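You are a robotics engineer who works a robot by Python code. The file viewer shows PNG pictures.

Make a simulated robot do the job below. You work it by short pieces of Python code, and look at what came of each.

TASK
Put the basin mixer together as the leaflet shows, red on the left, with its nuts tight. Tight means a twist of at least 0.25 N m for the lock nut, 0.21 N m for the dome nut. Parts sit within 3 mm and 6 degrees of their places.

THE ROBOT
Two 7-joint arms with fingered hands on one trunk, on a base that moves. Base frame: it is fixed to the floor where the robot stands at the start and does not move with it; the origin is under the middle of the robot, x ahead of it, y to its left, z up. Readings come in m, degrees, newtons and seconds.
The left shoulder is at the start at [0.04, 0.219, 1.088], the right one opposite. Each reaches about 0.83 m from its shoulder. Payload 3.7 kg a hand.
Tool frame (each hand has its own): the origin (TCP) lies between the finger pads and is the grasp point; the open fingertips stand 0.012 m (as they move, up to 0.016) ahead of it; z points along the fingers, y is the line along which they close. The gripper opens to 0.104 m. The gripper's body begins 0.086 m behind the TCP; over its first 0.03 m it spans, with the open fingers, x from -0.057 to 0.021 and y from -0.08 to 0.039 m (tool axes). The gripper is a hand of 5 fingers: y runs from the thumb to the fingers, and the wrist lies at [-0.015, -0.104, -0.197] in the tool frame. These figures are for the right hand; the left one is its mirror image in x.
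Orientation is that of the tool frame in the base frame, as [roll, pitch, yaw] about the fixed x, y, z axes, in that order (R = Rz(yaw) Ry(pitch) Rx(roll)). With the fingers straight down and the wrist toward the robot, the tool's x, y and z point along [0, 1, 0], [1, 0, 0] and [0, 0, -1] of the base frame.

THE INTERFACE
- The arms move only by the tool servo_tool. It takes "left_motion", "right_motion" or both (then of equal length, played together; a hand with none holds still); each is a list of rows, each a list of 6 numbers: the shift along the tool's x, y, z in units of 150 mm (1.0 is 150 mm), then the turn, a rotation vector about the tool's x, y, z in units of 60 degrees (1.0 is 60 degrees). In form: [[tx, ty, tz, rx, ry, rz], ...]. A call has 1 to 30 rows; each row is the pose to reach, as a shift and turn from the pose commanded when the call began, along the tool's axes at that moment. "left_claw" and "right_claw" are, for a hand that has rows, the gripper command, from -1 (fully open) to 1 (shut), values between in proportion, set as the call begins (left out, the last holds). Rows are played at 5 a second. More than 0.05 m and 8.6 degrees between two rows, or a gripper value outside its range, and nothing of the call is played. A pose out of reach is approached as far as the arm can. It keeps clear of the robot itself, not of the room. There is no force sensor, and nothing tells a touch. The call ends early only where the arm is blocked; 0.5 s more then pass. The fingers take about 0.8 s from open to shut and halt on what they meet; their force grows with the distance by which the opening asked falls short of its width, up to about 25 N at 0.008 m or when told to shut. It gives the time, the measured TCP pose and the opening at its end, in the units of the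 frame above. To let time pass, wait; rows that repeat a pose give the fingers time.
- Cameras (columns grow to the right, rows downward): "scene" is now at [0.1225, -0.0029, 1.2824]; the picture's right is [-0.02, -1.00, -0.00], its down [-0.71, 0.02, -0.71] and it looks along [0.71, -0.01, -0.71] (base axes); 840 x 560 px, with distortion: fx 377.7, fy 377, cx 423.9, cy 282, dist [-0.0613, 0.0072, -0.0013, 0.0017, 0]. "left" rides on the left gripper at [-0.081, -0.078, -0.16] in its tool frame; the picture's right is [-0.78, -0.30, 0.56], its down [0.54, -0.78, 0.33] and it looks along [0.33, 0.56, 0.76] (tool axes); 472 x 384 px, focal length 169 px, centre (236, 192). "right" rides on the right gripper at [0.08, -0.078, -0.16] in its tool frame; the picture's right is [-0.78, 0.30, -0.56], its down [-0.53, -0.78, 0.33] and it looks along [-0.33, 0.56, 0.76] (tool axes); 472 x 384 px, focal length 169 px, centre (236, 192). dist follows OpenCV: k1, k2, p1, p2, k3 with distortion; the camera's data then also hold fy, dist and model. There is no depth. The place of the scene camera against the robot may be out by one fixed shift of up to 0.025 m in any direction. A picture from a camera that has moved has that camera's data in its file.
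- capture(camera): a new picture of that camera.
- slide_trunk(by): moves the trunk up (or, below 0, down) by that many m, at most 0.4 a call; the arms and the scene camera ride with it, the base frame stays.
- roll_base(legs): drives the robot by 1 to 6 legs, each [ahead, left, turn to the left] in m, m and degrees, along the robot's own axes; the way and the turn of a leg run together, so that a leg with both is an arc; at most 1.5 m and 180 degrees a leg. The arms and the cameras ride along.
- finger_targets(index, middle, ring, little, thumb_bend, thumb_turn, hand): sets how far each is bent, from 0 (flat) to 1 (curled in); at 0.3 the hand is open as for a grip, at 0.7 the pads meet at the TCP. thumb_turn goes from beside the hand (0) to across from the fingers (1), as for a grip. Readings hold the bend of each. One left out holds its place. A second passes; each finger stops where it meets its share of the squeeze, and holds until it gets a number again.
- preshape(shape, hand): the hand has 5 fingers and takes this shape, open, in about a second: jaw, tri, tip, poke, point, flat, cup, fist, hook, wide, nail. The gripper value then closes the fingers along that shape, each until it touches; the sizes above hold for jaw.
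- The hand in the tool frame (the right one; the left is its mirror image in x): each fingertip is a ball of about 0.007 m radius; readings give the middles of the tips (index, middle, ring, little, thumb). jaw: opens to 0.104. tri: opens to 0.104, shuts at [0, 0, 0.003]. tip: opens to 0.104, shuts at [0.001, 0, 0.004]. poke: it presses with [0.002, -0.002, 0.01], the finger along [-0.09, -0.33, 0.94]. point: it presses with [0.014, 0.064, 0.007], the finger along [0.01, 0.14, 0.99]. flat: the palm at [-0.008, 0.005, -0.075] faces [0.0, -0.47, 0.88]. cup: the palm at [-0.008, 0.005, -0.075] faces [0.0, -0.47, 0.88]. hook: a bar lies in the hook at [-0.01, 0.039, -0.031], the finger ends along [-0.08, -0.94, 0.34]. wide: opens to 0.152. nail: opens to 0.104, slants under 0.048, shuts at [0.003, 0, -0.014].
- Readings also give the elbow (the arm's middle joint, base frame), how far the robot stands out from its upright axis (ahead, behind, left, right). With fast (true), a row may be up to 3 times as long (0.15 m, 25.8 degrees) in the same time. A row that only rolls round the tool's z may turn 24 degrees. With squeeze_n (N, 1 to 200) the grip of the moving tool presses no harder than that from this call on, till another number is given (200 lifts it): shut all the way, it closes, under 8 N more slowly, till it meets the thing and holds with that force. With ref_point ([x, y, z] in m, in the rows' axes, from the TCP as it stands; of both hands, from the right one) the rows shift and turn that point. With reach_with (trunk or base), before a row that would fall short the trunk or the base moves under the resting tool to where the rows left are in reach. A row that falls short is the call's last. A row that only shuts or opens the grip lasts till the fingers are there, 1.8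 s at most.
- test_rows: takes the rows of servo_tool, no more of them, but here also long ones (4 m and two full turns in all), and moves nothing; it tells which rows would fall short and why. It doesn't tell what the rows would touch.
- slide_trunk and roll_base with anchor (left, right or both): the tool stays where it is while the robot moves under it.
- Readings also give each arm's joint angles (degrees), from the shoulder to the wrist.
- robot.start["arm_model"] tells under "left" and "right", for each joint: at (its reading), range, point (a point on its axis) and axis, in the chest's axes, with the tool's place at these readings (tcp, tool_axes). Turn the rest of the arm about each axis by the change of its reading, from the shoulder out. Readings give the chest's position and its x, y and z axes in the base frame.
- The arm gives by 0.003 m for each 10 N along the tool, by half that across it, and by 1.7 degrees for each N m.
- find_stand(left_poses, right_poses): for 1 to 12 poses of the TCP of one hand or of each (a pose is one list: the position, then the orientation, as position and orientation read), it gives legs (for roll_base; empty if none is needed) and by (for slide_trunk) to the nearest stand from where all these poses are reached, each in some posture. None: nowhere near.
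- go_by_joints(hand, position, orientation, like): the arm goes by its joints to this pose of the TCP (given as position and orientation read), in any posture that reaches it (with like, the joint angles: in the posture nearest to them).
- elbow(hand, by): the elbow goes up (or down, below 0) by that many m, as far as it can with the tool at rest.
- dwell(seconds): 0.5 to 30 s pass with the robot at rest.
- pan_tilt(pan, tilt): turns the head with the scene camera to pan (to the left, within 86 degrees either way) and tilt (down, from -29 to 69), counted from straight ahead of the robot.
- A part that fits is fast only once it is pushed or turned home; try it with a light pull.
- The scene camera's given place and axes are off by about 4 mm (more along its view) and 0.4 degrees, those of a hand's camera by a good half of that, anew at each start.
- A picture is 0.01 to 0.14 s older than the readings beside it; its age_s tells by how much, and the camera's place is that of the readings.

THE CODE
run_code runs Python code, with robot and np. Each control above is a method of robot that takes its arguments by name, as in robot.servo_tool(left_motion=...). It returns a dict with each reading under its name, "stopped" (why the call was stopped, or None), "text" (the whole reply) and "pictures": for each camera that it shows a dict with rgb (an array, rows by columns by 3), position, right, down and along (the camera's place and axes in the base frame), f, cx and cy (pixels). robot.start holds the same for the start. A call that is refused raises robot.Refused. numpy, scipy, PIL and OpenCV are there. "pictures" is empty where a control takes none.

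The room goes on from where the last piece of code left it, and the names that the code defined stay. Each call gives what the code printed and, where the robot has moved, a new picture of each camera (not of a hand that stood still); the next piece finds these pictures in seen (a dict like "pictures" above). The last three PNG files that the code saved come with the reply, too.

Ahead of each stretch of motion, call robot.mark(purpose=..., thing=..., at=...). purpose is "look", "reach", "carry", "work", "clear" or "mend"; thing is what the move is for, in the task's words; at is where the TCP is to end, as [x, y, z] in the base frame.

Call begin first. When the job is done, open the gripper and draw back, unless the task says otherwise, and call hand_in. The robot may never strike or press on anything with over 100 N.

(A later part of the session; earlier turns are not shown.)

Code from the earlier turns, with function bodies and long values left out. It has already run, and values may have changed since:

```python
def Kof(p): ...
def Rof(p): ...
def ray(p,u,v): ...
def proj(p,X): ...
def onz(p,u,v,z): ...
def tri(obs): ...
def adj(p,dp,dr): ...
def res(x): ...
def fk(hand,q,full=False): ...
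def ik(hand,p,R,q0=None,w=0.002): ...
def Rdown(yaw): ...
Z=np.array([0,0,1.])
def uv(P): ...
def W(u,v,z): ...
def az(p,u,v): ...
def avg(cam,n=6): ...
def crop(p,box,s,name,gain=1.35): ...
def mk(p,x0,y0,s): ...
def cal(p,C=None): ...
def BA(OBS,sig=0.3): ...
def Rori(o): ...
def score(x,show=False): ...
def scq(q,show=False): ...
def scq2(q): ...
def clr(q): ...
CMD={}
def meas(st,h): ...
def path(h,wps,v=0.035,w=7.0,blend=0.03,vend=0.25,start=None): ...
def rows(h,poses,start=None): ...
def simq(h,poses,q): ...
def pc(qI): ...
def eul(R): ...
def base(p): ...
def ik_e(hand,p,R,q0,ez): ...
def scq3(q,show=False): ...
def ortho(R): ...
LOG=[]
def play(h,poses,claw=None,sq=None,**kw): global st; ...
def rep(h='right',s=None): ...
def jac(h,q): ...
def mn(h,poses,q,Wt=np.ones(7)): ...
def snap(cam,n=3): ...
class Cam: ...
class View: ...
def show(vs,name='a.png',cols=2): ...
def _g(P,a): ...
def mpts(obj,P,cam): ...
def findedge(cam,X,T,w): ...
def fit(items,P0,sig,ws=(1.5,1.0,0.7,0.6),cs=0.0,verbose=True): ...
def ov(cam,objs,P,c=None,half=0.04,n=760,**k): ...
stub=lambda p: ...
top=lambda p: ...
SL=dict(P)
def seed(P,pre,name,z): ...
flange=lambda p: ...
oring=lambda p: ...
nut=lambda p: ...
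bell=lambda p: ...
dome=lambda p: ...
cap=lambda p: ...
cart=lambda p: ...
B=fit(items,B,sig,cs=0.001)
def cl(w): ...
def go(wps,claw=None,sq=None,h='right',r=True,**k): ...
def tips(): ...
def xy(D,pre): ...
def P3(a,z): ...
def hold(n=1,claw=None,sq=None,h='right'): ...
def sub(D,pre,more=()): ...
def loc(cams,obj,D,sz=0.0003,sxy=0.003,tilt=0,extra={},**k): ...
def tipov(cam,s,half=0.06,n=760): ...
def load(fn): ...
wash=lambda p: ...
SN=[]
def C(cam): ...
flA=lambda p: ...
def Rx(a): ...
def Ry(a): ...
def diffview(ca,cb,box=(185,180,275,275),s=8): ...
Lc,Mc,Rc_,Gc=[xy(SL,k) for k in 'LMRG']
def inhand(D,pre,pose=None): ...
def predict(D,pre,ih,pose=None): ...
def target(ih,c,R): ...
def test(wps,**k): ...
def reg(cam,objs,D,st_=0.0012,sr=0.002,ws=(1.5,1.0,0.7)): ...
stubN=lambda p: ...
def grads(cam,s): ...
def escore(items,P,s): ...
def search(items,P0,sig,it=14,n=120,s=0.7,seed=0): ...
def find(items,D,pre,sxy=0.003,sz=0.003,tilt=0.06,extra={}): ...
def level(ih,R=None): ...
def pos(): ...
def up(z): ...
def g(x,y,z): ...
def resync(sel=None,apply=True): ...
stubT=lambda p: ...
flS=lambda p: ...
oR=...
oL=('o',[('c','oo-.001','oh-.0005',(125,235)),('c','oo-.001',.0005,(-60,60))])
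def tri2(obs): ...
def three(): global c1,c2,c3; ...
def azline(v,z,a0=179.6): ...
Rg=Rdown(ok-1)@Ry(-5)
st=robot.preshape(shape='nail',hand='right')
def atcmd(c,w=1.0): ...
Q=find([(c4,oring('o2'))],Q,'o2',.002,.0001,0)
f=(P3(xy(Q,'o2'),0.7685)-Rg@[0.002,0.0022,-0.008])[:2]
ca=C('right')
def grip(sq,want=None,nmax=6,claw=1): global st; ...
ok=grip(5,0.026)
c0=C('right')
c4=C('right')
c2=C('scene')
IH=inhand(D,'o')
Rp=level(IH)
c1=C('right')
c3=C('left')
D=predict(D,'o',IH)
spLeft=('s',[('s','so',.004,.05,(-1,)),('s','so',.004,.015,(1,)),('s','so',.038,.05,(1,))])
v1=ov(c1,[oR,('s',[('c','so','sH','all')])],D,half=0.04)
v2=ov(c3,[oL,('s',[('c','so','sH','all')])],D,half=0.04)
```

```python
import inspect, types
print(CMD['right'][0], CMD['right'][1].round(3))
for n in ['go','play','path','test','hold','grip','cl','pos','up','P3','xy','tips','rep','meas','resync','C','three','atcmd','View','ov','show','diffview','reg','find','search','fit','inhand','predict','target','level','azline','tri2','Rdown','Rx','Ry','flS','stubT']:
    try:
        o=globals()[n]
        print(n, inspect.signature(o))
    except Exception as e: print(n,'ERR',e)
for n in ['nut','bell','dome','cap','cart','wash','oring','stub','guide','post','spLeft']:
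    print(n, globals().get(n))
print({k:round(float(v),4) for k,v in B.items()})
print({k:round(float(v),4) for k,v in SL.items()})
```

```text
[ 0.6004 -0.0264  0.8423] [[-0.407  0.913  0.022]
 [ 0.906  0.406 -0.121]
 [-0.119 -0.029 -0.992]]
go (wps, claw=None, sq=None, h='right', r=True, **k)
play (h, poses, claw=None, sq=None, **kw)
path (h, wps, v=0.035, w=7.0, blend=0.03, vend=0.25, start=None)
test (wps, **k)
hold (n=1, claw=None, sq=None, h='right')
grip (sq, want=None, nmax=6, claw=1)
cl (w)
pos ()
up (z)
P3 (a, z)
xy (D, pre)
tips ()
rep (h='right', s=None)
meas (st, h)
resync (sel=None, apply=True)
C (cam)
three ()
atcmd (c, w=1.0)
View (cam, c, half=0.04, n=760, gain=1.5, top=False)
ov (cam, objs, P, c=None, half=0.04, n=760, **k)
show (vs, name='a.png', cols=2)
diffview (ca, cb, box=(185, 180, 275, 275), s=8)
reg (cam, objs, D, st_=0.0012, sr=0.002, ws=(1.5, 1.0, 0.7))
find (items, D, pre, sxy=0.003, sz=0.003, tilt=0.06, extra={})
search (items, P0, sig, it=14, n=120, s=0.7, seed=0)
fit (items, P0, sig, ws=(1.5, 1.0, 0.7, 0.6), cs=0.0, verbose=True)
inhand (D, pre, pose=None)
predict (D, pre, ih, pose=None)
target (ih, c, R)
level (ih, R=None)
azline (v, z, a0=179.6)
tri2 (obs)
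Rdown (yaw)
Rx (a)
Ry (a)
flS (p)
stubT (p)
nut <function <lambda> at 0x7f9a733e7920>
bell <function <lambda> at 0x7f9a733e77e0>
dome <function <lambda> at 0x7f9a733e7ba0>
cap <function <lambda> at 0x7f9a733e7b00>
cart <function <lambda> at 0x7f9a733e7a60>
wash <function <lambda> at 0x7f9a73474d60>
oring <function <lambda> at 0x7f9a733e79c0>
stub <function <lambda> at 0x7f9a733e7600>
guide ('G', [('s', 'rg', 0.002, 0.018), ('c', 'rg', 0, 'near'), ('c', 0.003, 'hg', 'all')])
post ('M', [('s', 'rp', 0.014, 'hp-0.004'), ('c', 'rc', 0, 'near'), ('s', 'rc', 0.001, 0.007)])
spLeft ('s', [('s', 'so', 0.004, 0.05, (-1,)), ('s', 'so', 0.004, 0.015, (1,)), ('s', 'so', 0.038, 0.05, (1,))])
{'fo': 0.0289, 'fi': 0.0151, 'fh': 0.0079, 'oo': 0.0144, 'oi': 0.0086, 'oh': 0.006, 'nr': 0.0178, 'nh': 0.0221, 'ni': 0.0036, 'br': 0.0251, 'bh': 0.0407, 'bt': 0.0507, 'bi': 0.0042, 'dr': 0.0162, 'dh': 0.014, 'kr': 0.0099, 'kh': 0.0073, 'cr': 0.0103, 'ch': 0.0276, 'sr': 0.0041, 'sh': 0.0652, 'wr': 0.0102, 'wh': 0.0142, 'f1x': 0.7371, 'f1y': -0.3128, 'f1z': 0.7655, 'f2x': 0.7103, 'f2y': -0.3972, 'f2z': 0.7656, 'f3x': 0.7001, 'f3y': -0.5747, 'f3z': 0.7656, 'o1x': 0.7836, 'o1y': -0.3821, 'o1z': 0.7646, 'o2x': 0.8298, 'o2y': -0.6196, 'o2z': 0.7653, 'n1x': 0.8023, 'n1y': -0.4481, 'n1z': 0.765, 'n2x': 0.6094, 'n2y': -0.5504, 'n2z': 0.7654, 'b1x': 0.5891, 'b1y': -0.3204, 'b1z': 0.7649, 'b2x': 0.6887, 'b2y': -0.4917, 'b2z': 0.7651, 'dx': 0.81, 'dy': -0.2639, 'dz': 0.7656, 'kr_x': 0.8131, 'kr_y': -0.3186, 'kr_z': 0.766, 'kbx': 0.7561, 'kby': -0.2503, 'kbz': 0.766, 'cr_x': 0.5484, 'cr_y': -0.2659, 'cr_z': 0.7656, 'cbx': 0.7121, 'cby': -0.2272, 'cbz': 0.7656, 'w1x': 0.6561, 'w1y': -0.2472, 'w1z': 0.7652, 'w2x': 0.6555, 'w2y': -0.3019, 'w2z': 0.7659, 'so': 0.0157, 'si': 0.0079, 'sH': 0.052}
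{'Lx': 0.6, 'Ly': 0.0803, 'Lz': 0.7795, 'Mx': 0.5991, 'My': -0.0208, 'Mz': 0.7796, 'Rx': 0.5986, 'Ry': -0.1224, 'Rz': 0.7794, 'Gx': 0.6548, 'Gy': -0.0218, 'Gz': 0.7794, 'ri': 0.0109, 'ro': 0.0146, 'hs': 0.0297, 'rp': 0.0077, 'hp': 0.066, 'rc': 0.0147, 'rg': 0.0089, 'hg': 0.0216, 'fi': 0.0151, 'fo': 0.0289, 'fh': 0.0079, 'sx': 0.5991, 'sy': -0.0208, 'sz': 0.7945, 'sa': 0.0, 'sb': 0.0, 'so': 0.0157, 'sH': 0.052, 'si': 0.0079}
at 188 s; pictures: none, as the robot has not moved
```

```python
for n,f in [('nut',nut),('bell',bell),('dome',dome),('cap',cap),('cart',cart),('wash',wash),('oring',oring),('stub',stub),('flS',flS),('stubT',stubT)]:
    try: print(n,f('L'))
    except Exception as e: print(n,e)
import dis
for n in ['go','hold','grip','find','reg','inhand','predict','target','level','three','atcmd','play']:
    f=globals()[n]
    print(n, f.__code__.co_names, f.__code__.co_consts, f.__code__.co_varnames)
c1,c3,c2=three()
Mt=np.array([0.5991,-0.0208,0.85])
show([View(c1,Mt,0.05),View(c3,Mt,0.05),View(c2,Mt,0.06)])
```

```text
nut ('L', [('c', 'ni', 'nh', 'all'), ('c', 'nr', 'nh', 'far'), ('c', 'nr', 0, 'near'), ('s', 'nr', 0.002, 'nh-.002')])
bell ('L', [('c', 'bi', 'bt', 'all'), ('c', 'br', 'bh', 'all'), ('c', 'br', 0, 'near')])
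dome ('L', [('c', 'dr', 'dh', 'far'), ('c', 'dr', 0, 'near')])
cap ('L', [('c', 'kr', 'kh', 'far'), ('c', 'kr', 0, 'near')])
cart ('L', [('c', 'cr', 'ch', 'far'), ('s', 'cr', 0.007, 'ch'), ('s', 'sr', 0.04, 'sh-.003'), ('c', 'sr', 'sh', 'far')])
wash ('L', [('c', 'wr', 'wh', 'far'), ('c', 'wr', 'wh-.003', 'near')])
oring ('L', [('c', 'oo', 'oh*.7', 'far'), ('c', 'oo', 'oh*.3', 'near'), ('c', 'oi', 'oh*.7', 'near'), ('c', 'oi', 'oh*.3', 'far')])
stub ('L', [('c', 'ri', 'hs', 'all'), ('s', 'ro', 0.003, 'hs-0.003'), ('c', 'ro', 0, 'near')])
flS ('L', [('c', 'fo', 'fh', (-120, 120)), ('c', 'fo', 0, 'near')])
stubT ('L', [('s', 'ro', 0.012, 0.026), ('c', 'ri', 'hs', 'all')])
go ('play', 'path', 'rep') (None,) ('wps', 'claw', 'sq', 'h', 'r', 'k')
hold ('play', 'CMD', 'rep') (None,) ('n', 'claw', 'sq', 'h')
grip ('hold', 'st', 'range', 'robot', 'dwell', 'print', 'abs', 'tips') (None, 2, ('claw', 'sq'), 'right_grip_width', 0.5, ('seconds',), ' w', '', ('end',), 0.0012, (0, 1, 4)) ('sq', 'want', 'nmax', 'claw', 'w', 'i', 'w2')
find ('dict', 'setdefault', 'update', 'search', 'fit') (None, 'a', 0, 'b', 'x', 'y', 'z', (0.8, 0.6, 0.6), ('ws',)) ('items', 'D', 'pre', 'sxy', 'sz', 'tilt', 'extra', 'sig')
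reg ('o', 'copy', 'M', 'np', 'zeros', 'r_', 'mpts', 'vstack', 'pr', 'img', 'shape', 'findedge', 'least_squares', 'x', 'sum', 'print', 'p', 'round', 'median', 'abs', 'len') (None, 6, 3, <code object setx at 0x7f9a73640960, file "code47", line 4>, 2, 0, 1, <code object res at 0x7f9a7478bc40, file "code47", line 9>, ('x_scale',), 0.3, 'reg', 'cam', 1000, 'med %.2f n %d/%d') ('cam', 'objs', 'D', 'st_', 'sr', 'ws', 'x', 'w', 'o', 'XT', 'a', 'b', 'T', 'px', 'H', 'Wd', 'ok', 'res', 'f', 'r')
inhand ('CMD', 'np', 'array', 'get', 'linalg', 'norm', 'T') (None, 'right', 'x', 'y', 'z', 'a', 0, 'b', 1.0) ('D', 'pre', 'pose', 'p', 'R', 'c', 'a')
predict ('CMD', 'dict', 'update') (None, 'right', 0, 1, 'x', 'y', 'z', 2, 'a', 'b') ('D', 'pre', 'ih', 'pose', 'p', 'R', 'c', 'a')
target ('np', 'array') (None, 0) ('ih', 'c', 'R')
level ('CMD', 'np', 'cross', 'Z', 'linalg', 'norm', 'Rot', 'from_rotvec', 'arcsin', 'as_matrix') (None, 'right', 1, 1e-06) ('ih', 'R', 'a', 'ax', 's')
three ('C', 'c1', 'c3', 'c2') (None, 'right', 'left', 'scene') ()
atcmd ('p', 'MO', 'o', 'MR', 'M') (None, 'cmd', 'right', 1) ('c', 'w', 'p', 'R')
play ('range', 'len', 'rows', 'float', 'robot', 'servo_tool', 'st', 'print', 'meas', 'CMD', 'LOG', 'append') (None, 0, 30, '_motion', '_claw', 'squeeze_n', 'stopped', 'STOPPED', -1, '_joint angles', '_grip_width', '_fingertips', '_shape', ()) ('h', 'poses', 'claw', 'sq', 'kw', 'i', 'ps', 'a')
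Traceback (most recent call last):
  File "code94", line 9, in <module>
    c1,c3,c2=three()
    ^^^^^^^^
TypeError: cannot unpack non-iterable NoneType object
at 188 s; pictures: none, as the robot has not moved
```

```python
Mt=np.array([0.5991,-0.0208,0.85])
show([View(c1,Mt,0.05),View(c3,Mt,0.05),View(c2,Mt,0.06),View(c2,np.array([0.81,-0.264,0.77]),0.06)])
print(st['text'])
```

```text
time_s: 187.7
left_position: [0.4171, 0.198, 0.7992]
left_orientation: [-97.2, 1.5, -147.0]
left_grip_width: 0.0111
left_shape: jaw
left_bend: [0.66, 0.66, 0.66, 0.65, 0.66, 1.0]
left_fingertips: [[-0.0059, 0.012, 0.0034], [0.0105, 0.0118, 0.0038], [0.0271, 0.0131, -0.0005], [0.0432, 0.0157, -0.0119], [0.0001, -0.0134, 0.0035]]
left_joint angles: [-31.4, 22.7, 32.0, 136.0, 80.9, -95.3, 114.2]
left_elbow: [0.0445, 0.238, 0.831]
right_position: [0.5867, 0.1333, 0.8425]
right_orientation: [-178.7, 6.8, 129.5]
right_grip_width: 0.0249
right_shape: nail
right_bend: [0.71, 1.0, 1.0, 1.0, 0.5, 1.0]
right_fingertips: [[0.002, 0.0195, -0.0139], [-0.0094, -0.0029, -0.0563], [-0.0244, -0.0049, -0.0641], [-0.0372, -0.006, -0.0688], [0.0029, -0.0192, -0.0151]]
right_joint angles: [94.7, 1.3, -102.3, 106.7, -125.9, 79.5, -93.6]
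right_elbow: [0.6287, -0.1782, 1.1096]
right joints allow a turn about the tool's z of: [80.0, -50.0]
trunk travel left (down, up): [-0.325, 0.147]
robot x, y, heading: [0.2267, -0.0777, 15.6]
stands out: [0.456, 0.388, 0.435, 0.275]
chest position: [0.2301, -0.0763, 1.0865]
chest axes: [[0.9635, 0.2676, -0.0001], [-0.2676, 0.9635, -0.0016], [-0.0003, 0.0015, 1.0]]
head pan, tilt: [-1.2, 45.0]
at 188 s; pictures: a.png
```

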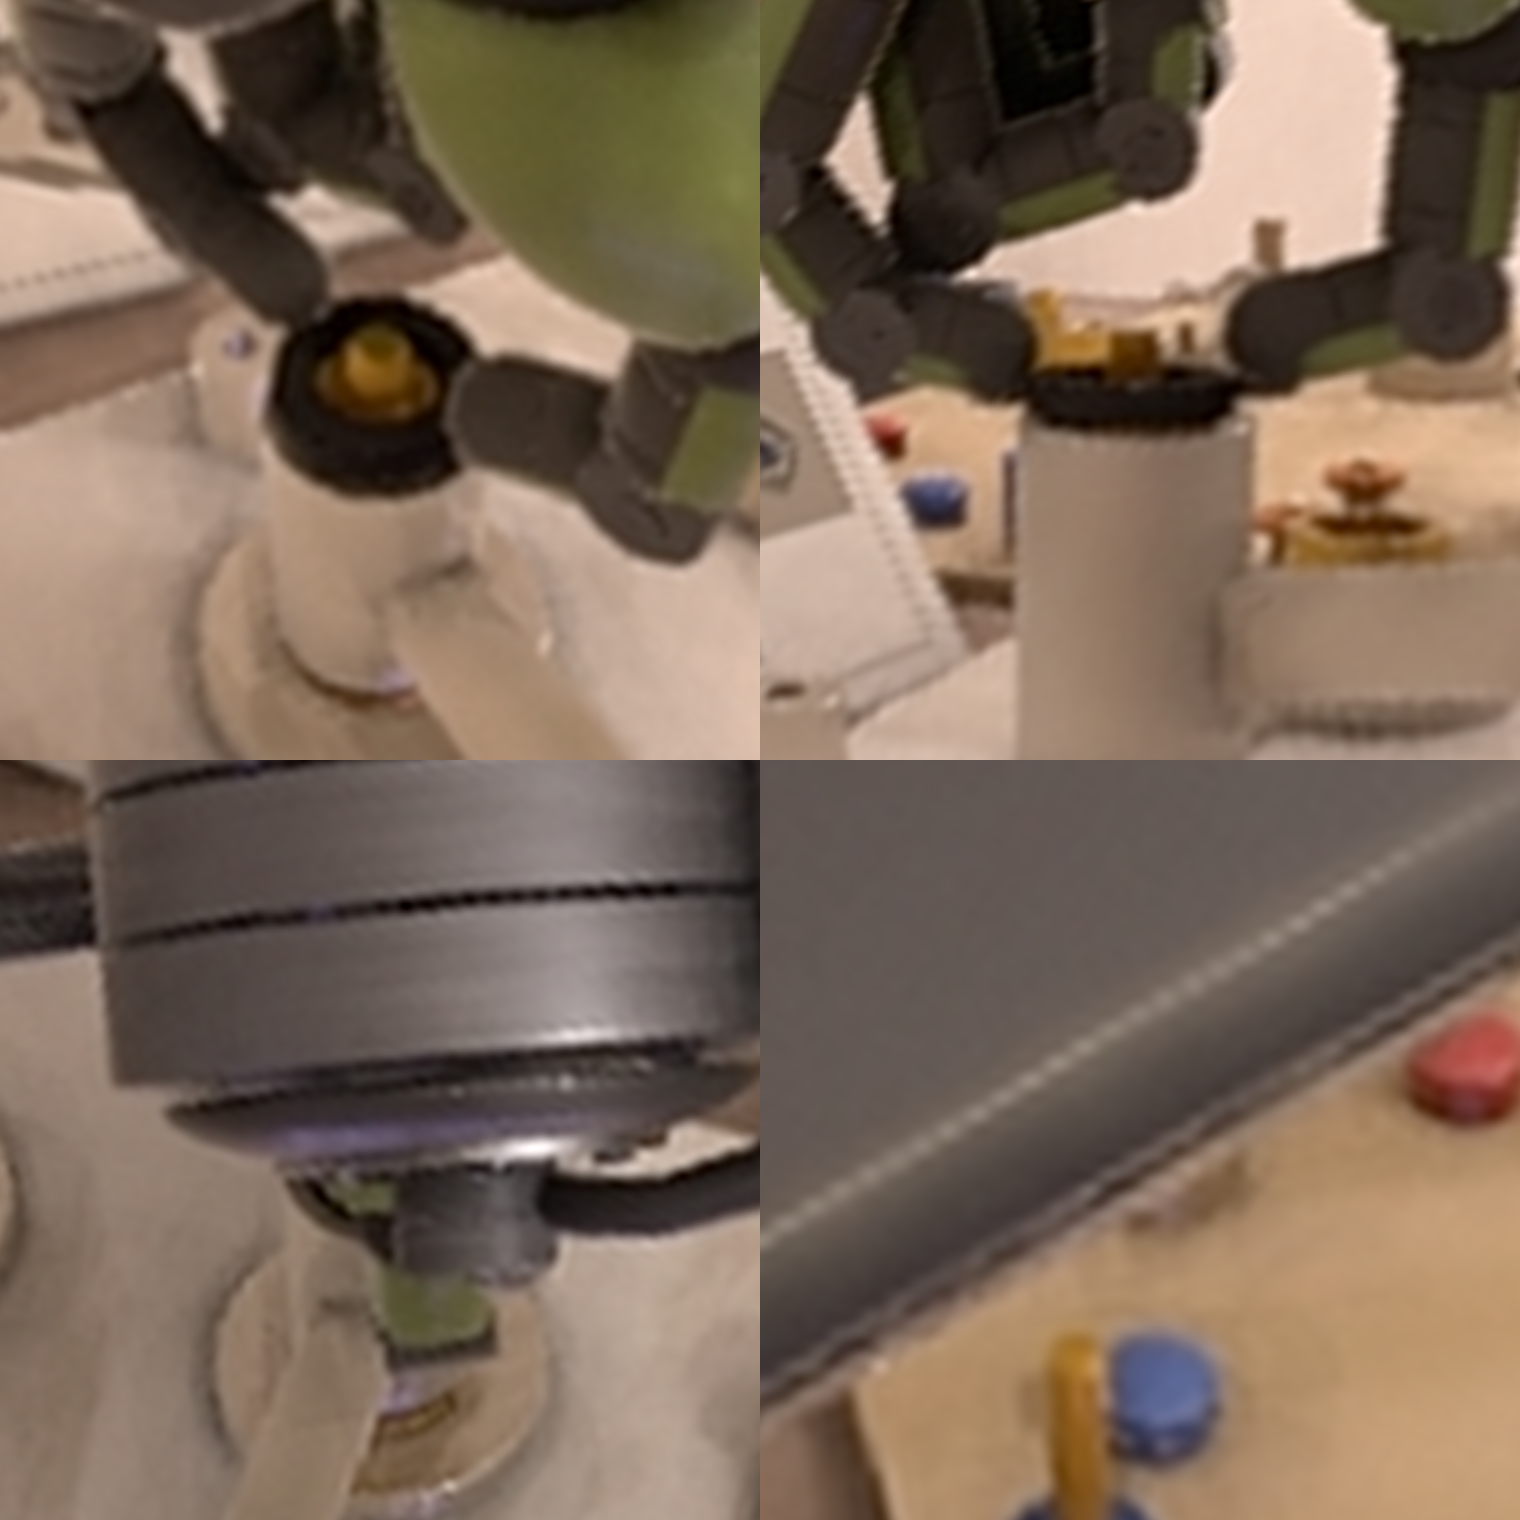

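```python
dxy=xy(B,'d')
for yw in (0,15,30):
    print(yw); test([(P3(pos()[:2],0.90),None,0.03),(P3(dxy,0.88),Rdown(yw),0.045),(P3(dxy,0.781),None,0.03)])
print(tips())
```

```text
0
14 every row is in reach
15
14 every row is in reach
30
14 every row is in reach
[[ 0.002   0.0195 -0.0139]
 [-0.0094 -0.0029 -0.0563]
 [-0.0244 -0.0049 -0.0641]
 [-0.0372 -0.006  -0.0688]
 [ 0.0029 -0.0192 -0.0151]]
at 188 s; pictures: scene
```

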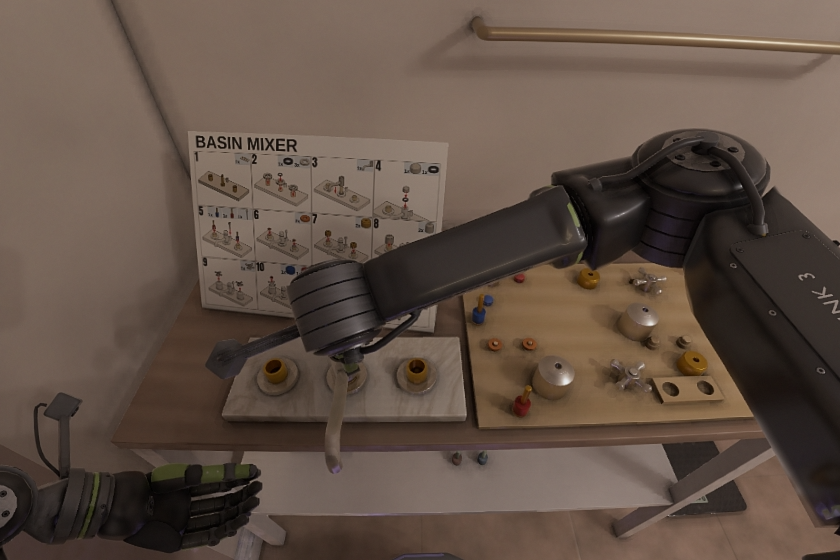

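```python
robot.mark(purpose='clear',thing='O-ring',at=base(P3(pos()[:2],0.885)))
hold(2,claw=cl(0.038))
robot.mark(purpose='reach',thing='dome nut',at=base(P3(dxy,0.781)))
go([(P3(pos()[:2],0.885),None,0.02),(np.array([0.66,-0.19,0.90]),Rdown(20),0.045),(P3(dxy,0.845),Rdown(15),0.04)])
st=robot.preshape(shape='tri',hand='right')
three()
show([View(c1,P3(dxy,0.772),0.04),View(c3,Mt,0.035),View(c2,Mt,0.04),View(c2,P3(dxy,0.772),0.05)])
```

```text
right t 189.3 at [ 0.6011 -0.0285  0.8423] err mm [ 0.6 -2.   0. ] rot [ 0.2  -0.32 -0.13] w 0.0383 elb [ 0.558 -0.34   1.11 ] q [95, 1, -102, 107, -126, 80, -94]
right t 192.5 at [ 0.8086 -0.2648  0.8442] err mm [-1.3 -0.9 -0.8] rot [-0.03  0.1   0.4 ] w 0.0384 elb [ 0.516 -0.519  1.09 ] q [91, 35, -100, 85, -114, 52, -134]
at 193 s; pictures: scene, right, a.png
```

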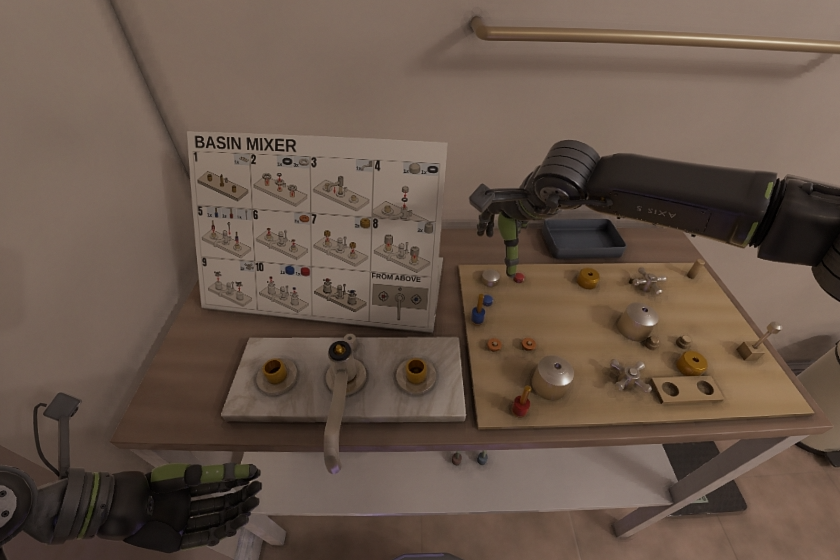

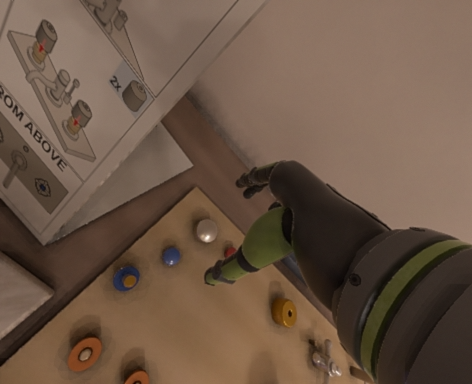

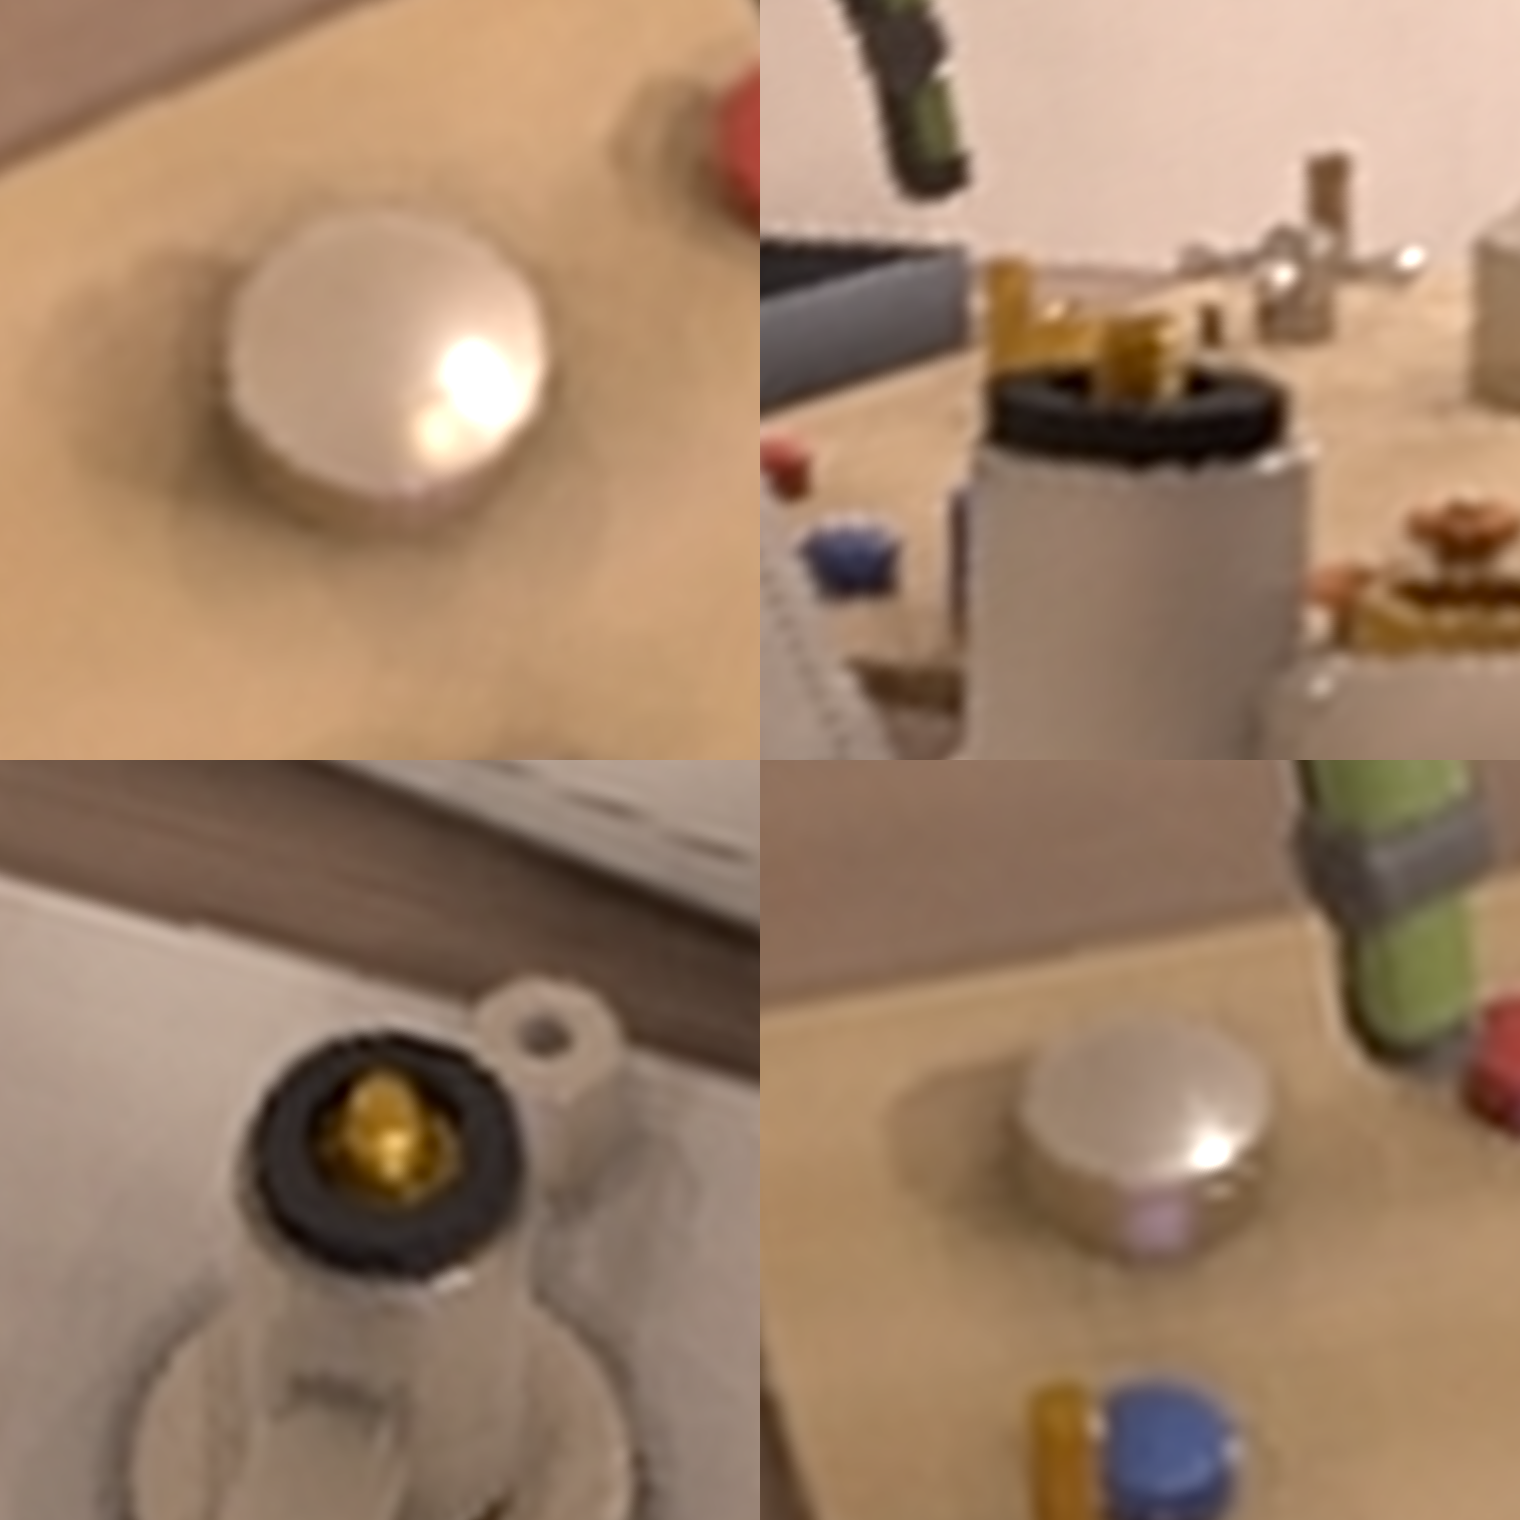

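```python
atcmd(c1)
D=dict(B)
dome2=lambda p:(p,[('c','dr','dh','all'),('c','dr',0,'near')])
D=search([(c1,[dome2('d')])],D,{'dx':0.003,'dy':0.003,'dr':0.001,'dh':0.002})
D=fit([(c1,[dome2('d')])],D,{'dx':0.003,'dy':0.003,'dr':0.001,'dh':0.002})
print({k:round(D[k],4) for k in ('dx','dy','dz','dr','dh')})
show([ov(c1,[dome2('d')],D,P3(dxy,0.772),0.04),ov(c2,[dome2('d')],D,P3(dxy,0.772),0.04)])
```

```text
Traceback (most recent call last):
  File "code98", line 5, in <module>
    D=search([(c1,[dome2('d')])],D,{'dx':0.003,'dy':0.003,'dr':0.001,'dh':0.002})
  File "code48", line 21, in search
    sc=np.array([escore(items,{**P0,**{k:P0[k]+v for k,v in zip(ks,x*sg)}},s)-1.0*x@x for x in Xs]); o=np.argsort(-sc)[:n//7]
                 ~~~~~~^^^^^^^^^^^^^^^^^^^^^^^^^^^^^^^^^^^^^^^^^^^^^^^^^^^^^^
  File "code48", line 10, in escore
    X,T=mpts(o,P,c); p=c.pr(X); t=c.pr(X+T*1e-4)-p; t/=np.linalg.norm(t,axis=1)[:,None]+1e-12
        ~~~~^^^^^^^
  File "code30", line 5, in mpts
    pre,E=obj; c=np.array([P[pre+'x'],P[pre+'y'],P[pre+'z']]); a=np.array([P.get(pre+'a',0),P.get(pre+'b',0),1.]); a/=np.linalg.norm(a)
    ^^^^^
ValueError: not enough values to unpack (expected 2, got 1)
at 193 s; pictures: none, as the robot has not moved
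```

```python
D=dict(B)
it=[(c1,dome2('d'))]
D=search(it,D,{'dx':0.003,'dy':0.003,'dr':0.001,'dh':0.002})
D=fit(it,D,{'dx':0.003,'dy':0.003,'dr':0.001,'dh':0.002})
print({k:round(D[k],4) for k in ('dx','dy','dz','dr','dh')})
show([ov(c1,[dome2('d')],D,P3(dxy,0.772),0.04),ov(c2,[dome2('d')],D,P3(dxy,0.772),0.04)])
```

```text
dx=810.3(0.3) dy=-262.7(0.2) dr=16.0(0.1) dh=15.6(0.8) | med res 0.15 px
{'dx': np.float64(0.8103), 'dy': np.float64(-0.2627), 'dz': np.float64(0.7656), 'dr': np.float64(0.016), 'dh': np.float64(0.0156)}
at 193 s; pictures: a.png
```

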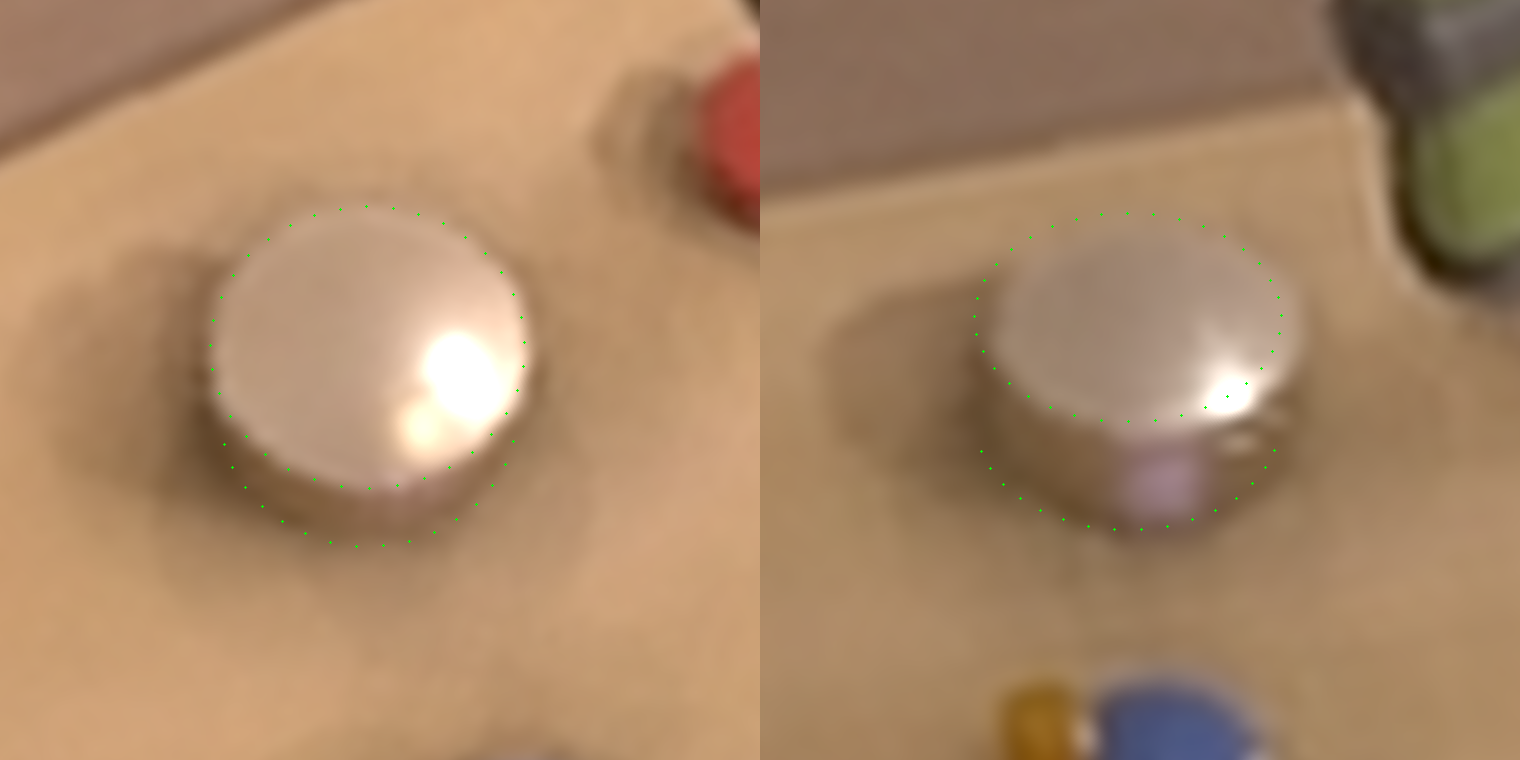

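```python
dxy=np.array([0.8101,-0.2634]); R=Rdown(15)
t=P3(dxy,0.7805)-0.0009*R[:,1]
go([(t+up(0.02),R,0.02),(t,R,0.01)],claw=cl(0.05))
print(grip(12,want=0.036))
three()
show([View(c1,P3(dxy,0.772),0.05),View(c2,P3(dxy,0.772),0.05)])
```

```text
right t 207.8 at [ 0.4899 -0.156   0.8251] err mm [-319.3  107.6   44.6] rot [ 0.15 -0.17 -0.1 ] w 0.0506 elb [ 0.545 -0.444  1.072] q [89, 20, -106, 144, -139, 95, -68]
right t 210.5 at [ 0.4899 -0.156   0.8252] err mm [-319.3  107.6   44.7] rot [ 0.15 -0.17 -0.1 ] w 0.0001 elb [ 0.545 -0.444  1.072] q [89, 20, -106, 144, -139, 95, -68]
 w 0.0001
[[ 0.0079  0.0025  0.0037]
 [-0.0095  0.0018  0.0025]
 [ 0.0001 -0.0033  0.0026]]
True
at 211 s; pictures: scene, right, a.png
```

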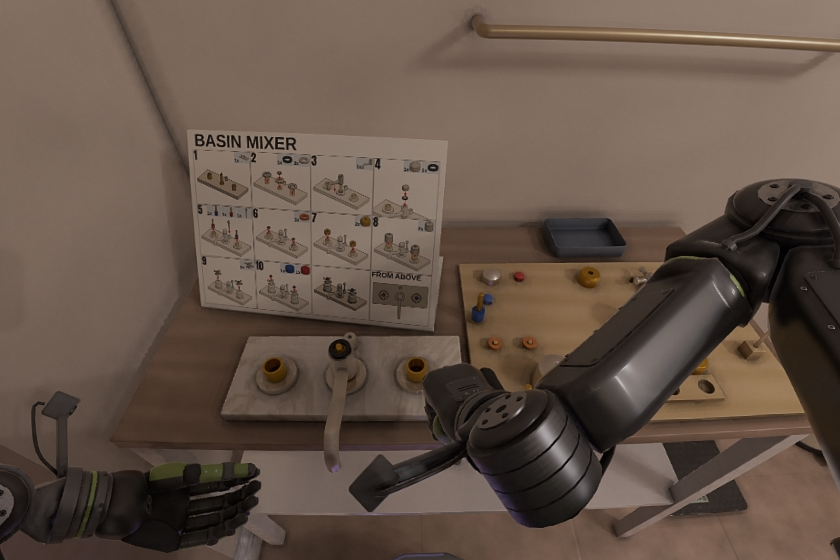

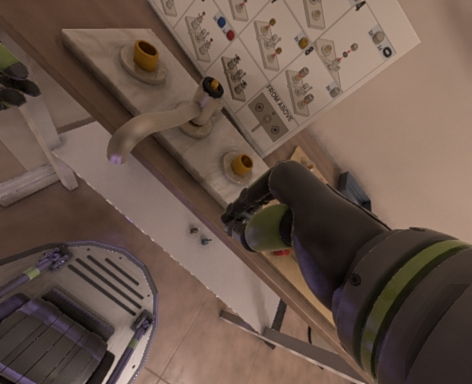

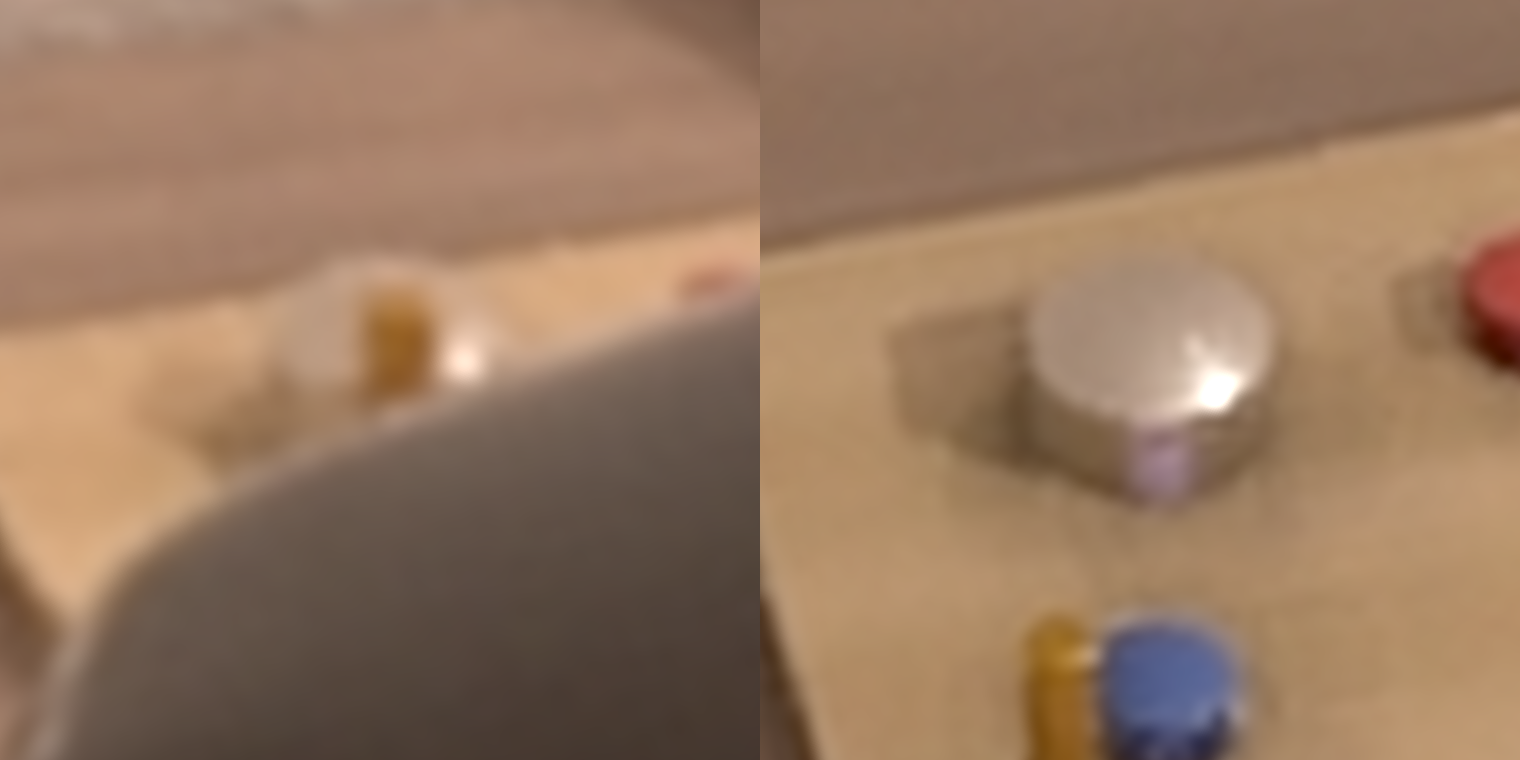

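```python
print(up(0.02), len(LOG))
for l in LOG[-10:]:
    print([np.round(x,3) if isinstance(x,(np.ndarray,float)) else x for x in l] if isinstance(l,(tuple,list)) else l)
print(st['text'])
```

```text
[ 0.8092 -0.2636  0.02  ] 85
['right', (array([ 0.5994, -0.0235,  0.8567]), array([[-0.4052,  0.9135,  0.0354],
       [ 0.9101,  0.4067, -0.0796],
       [-0.0872,  0.    , -0.9962]])), (array([ 0.5979, -0.0233,  0.8588]), array([[-0.4053,  0.9134,  0.0372],
       [ 0.9103,  0.407 , -0.075 ],
       [-0.0837,  0.0035, -0.9965]])), [95.5, 2.3, -100.6, 108.5, -126.1, 79.4, -92.5], np.float64(0.025), [[0.002, 0.0195, -0.0139], [-0.0094, -0.0029, -0.0563], [-0.0244, -0.0049, -0.0641], [-0.0372, -0.006, -0.0688], [0.0029, -0.0192, -0.0151]], 'nail']
['right', (array([ 0.6004, -0.0264,  0.8423]), array([[-0.4066,  0.9134,  0.0222],
       [ 0.9058,  0.4061, -0.1207],
       [-0.1193, -0.0289, -0.9924]])), (array([ 0.601 , -0.0283,  0.8425]), array([[-0.4039,  0.9144,  0.0274],
       [ 0.9071,  0.4042, -0.1174],
       [-0.1184, -0.0225, -0.9927]])), [94.7, 1.3, -102.3, 106.7, -125.9, 79.5, -93.6], np.float64(0.025), [[0.002, 0.0195, -0.0139], [-0.0094, -0.0029, -0.0563], [-0.0244, -0.0049, -0.0641], [-0.0372, -0.006, -0.0688], [0.0029, -0.0192, -0.0151]], 'nail']
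['right', (array([ 0.6004, -0.0264,  0.8423]), array([[-0.4066,  0.9134,  0.0222],
       [ 0.9058,  0.4061, -0.1207],
       [-0.1193, -0.0289, -0.9924]])), (array([ 0.6011, -0.0285,  0.8423]), array([[-0.4039,  0.9144,  0.0274],
       [ 0.9071,  0.4042, -0.1174],
       [-0.1184, -0.0225, -0.9927]])), [94.7, 1.3, -102.4, 106.7, -125.9, 79.5, -93.6], np.float64(0.038), [[0.0022, 0.0257, -0.0139], [-0.0088, -0.0035, -0.0476], [-0.0248, -0.0051, -0.0567], [-0.0375, -0.0082, -0.0629], [0.0024, -0.0272, -0.0152]], 'nail']
['right', (array([ 0.81  , -0.2639,  0.845 ]), array([[-0.2588,  0.9659,  0.    ],
       [ 0.9659,  0.2588,  0.    ],
       [ 0.    ,  0.    , -1.    ]])), (array([ 0.8086, -0.2648,  0.8442]), array([[-0.2656,  0.9641, -0.0017],
       [ 0.9641,  0.2656, -0.0005],
       [ 0.    , -0.0017, -1.    ]])), [91.0, 34.6, -99.7, 85.4, -114.4, 52.4, -133.9], np.float64(0.038), [[0.0022, 0.0257, -0.0139], [-0.0088, -0.0035, -0.0476], [-0.0252, -0.0074, -0.0561], [-0.0375, -0.0082, -0.0629], [0.0024, -0.0272, -0.0152]], 'nail']
['right', (array([ 1.3599, -0.4431,  0.8148]), array([[-0.2588,  0.9659,  0.    ],
       [ 0.9659,  0.2588,  0.    ],
       [ 0.    ,  0.    , -1.    ]])), (array([ 0.928 , -0.3004,  0.8397]), array([[-0.2571,  0.9664,  0.0012],
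       [ 0.9664,  0.2571,  0.0021],
       [ 0.0017,  0.0017, -1.    ]])), [87.6, 17.2, -97.4, 38.3, -90.2, 46.2, -171.6], np.float64(0.05), [[0.0076, 0.0325, 0.0043], [-0.0078, 0.0323, 0.0036], [-0.0252, -0.0071, -0.0548], [-0.036, -0.0078, -0.0623], [-0.0006, -0.0332, 0.0032]], 'tri']
['right', (array([ 1.4642, -0.4771,  0.7967]), array([[-0.2588,  0.9659,  0.    ],
       [ 0.9659,  0.2588,  0.    ],
       [ 0.    ,  0.    , -1.    ]])), (array([ 0.9277, -0.301 ,  0.8383]), array([[-0.2571,  0.9664,  0.0012],
       [ 0.9664,  0.2571,  0.0021],
       [ 0.0017,  0.0017, -1.    ]])), [87.4, 16.6, -97.1, 37.1, -89.8, 46.3, -172.5], np.float64(0.05), [[0.0076, 0.0325, 0.0043], [-0.0078, 0.0323, 0.0036], [-0.0252, -0.0071, -0.0548], [-0.036, -0.0078, -0.0623], [-0.0006, -0.0332, 0.0032]], 'tri']
['right', (array([ 1.1794, -0.3843,  0.7896]), array([[-0.2588,  0.9659,  0.    ],
       [ 0.9659,  0.2588,  0.    ],
       [ 0.    ,  0.    , -1.    ]])), (array([ 0.6467, -0.2094,  0.8292]), array([[-0.2571,  0.9664,  0.0029],
       [ 0.9664,  0.2571,  0.0026],
       [ 0.0017,  0.0035, -1.    ]])), [95.0, 37.3, -107.4, 122.7, -132.7, 67.0, -96.8], np.float64(0.051), [[0.0076, 0.0325, 0.0043], [-0.0078, 0.0323, 0.0036], [-0.0252, -0.0071, -0.0548], [-0.036, -0.0078, -0.0623], [-0.0006, -0.0332, 0.0032]], 'tri']
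['right', (array([ 0.8946, -0.2915,  0.7826]), array([[-0.2588,  0.9659,  0.    ],
       [ 0.9659,  0.2588,  0.    ],
       [ 0.    ,  0.    , -1.    ]])), (array([ 0.4949, -0.1572,  0.8259]), array([[-0.2571,  0.9664,  0.0029],
       [ 0.9664,  0.2571,  0.0026],
       [ 0.0017,  0.0035, -1.    ]])), [88.9, 20.4, -106.2, 144.0, -138.9, 94.7, -68.8], np.float64(0.051), [[0.0076, 0.0325, 0.0043], [-0.0078, 0.0323, 0.0036], [-0.0252, -0.0071, -0.0548], [-0.036, -0.0078, -0.0623], [-0.0006, -0.0332, 0.0032]], 'tri']
['right', (array([ 0.8092, -0.2636,  0.7805]), array([[-0.2588,  0.9659,  0.    ],
       [ 0.9659,  0.2588,  0.    ],
       [ 0.    ,  0.    , -1.    ]])), (array([ 0.4899, -0.156 ,  0.8251]), array([[-0.2571,  0.9664,  0.0029],
       [ 0.9664,  0.2571,  0.0026],
       [ 0.0017,  0.0035, -1.    ]])), [88.7, 19.6, -106.1, 144.1, -138.8, 95.3, -68.1], np.float64(0.051), [[0.0076, 0.0325, 0.0043], [-0.0078, 0.0323, 0.0036], [-0.0252, -0.0071, -0.0548], [-0.036, -0.0078, -0.0623], [-0.0006, -0.0332, 0.0032]], 'tri']
['right', (array([ 0.8092, -0.2636,  0.7805]), array([[-0.2588,  0.9659,  0.    ],
       [ 0.9659,  0.2588,  0.    ],
       [ 0.    ,  0.    , -1.    ]])), (array([ 0.4899, -0.156 ,  0.8252]), array([[-0.2571,  0.9664,  0.0029],
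       [ 0.9664,  0.2571,  0.0026],
       [ 0.0017,  0.0035, -1.    ]])), [88.7, 19.6, -106.1, 144.1, -138.8, 95.3, -68.1], np.float64(0.0), [[0.0095, 0.0018, 0.0041], [-0.0095, 0.0018, 0.0025], [-0.0253, -0.0072, -0.058], [-0.0364, -0.0085, -0.0637], [0.0001, -0.0033, 0.0026]], 'tri']
time_s: 211.0
left_position: [0.4158, 0.1974, 0.8004]
left_orientation: [-97.2, 1.5, -146.9]
left_grip_width: 0.0111
left_shape: jaw
left_bend: [0.66, 0.66, 0.66, 0.65, 0.66, 1.0]
left_fingertips: [[-0.0059, 0.012, 0.0034], [0.0105, 0.0118, 0.0038], [0.0271, 0.0131, -0.0005], [0.0432, 0.0157, -0.0119], [0.0001, -0.0134, 0.0035]]
left_joint angles: [-31.2, 22.8, 32.4, 136.3, 81.3, -95.7, 114.6]
left_elbow: [0.047, 0.2368, 0.8315]
right_position: [0.5138, -0.0194, 0.8252]
right_orientation: [179.8, -0.1, 120.4]
right_grip_width: 0.0001
right_shape: tri
right_bend: [0.7, 0.71, 1.0, 1.0, 0.7, 1.0]
right_fingertips: [[0.0079, 0.0025, 0.0037], [-0.0095, 0.0018, 0.0025], [-0.0238, -0.0067, -0.0618], [-0.0364, -0.0068, -0.0674], [0.0001, -0.0033, 0.0026]]
right_joint angles: [88.7, 19.6, -106.1, 144.1, -138.8, 95.3, -68.1]
right_elbow: [0.6444, -0.2824, 1.0725]
trunk travel left (down, up): [-0.325, 0.147]
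robot x, y, heading: [0.2267, -0.0777, 15.6]
stands out: [0.415, 0.389, 0.435, 0.381]
chest position: [0.23, -0.0754, 1.0837]
chest axes: [[0.9635, 0.2676, 0.0002], [-0.2676, 0.9635, -0.0009], [-0.0004, 0.0008, 1.0]]
head pan, tilt: [-1.2, 45.0]
at 211 s; pictures: none, as the robot has not moved
```

```python
m=np.mean([LOG[-1][2][0],LOG[-2][2][0]],axis=0)
CMD['right']=(m.copy(),Rdown(15)); L0=len(LOG)
_play0=play
def play(h,poses,claw=None,sq=None,**kw):
    for p,R in poses:
        assert 0.45<p[0]<0.86 and -0.72<p[1]<0.14 and 0.757<p[2]<1.0, ('outside the work box',p)
    for i in range(0,len(poses),30):
        r=_play0(h,poses[i:i+30],claw if i==0 else None,sq if i==0 else None,**kw)
        e=np.linalg.norm(LOG[-1][2][0]-CMD[h][0])
        if st['stopped'] or e>0.012:
            print(st['text']); raise RuntimeError('fell short by %.3f'%e)
    return r
dz=lambda z:np.array([0,0,z])
print(len(SN), [ (i,getattr(c,'name',None)) for i,c in enumerate(SN)][-9:] if isinstance(SN,list) else SN.keys())
print(vars(c2).keys())
```

```text
108 [(99, None), (100, None), (101, None), (102, None), (103, None), (104, None), (105, None), (106, None), (107, None)]
dict_keys(['p', 'o', 'M', 'K', 'd', 'img'])
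at 211 s; pictures: none, as the robot has not moved
```

```python
old=SN[104]; new=SN[107]; print(old.img.shape,new.img.shape)
vs=[]
for cc in (old,new):
    vs+= [View(cc,np.array([0.73,-0.25,0.785]),0.10),View(cc,np.array([0.95,-0.42,0.785]),0.15)]
show([vs[0],vs[2],vs[1],vs[3]])
for cc in (old,new):
    D=dict(B)
    for pre,mod in (('cb',cart),('kb',cap),('w1',wash),('w2',wash),('d',dome2)):
        D=fit([(cc,mod(pre))],D,{pre+'x':0.003,pre+'y':0.003})
```

```text
(560, 840, 3) (560, 840, 3)
cbx=710.8(0.2) cby=-227.2(0.1) | med res 0.10 px
kbx=755.4(0.3) kby=-250.7(0.3) | med res 0.11 px
w1x=655.7(0.2) w1y=-247.0(0.2) | med res 0.11 px
w2x=655.1(0.2) w2y=-301.5(0.3) | med res 0.19 px
dx=809.3(0.3) dy=-264.5(0.2) | med res 0.13 px
cbx=711.0(0.3) cby=-226.4(0.1) | med res 0.10 px
kbx=755.5(0.3) kby=-250.2(0.3) | med res 0.10 px
w1x=656.0(0.2) w1y=-247.2(0.2) | med res 0.12 px
w2x=655.1(0.2) w2y=-301.8(0.2) | med res 0.11 px
dx=809.5(0.3) dy=-264.5(0.2) | med res 0.20 px
at 211 s; pictures: a.png
```

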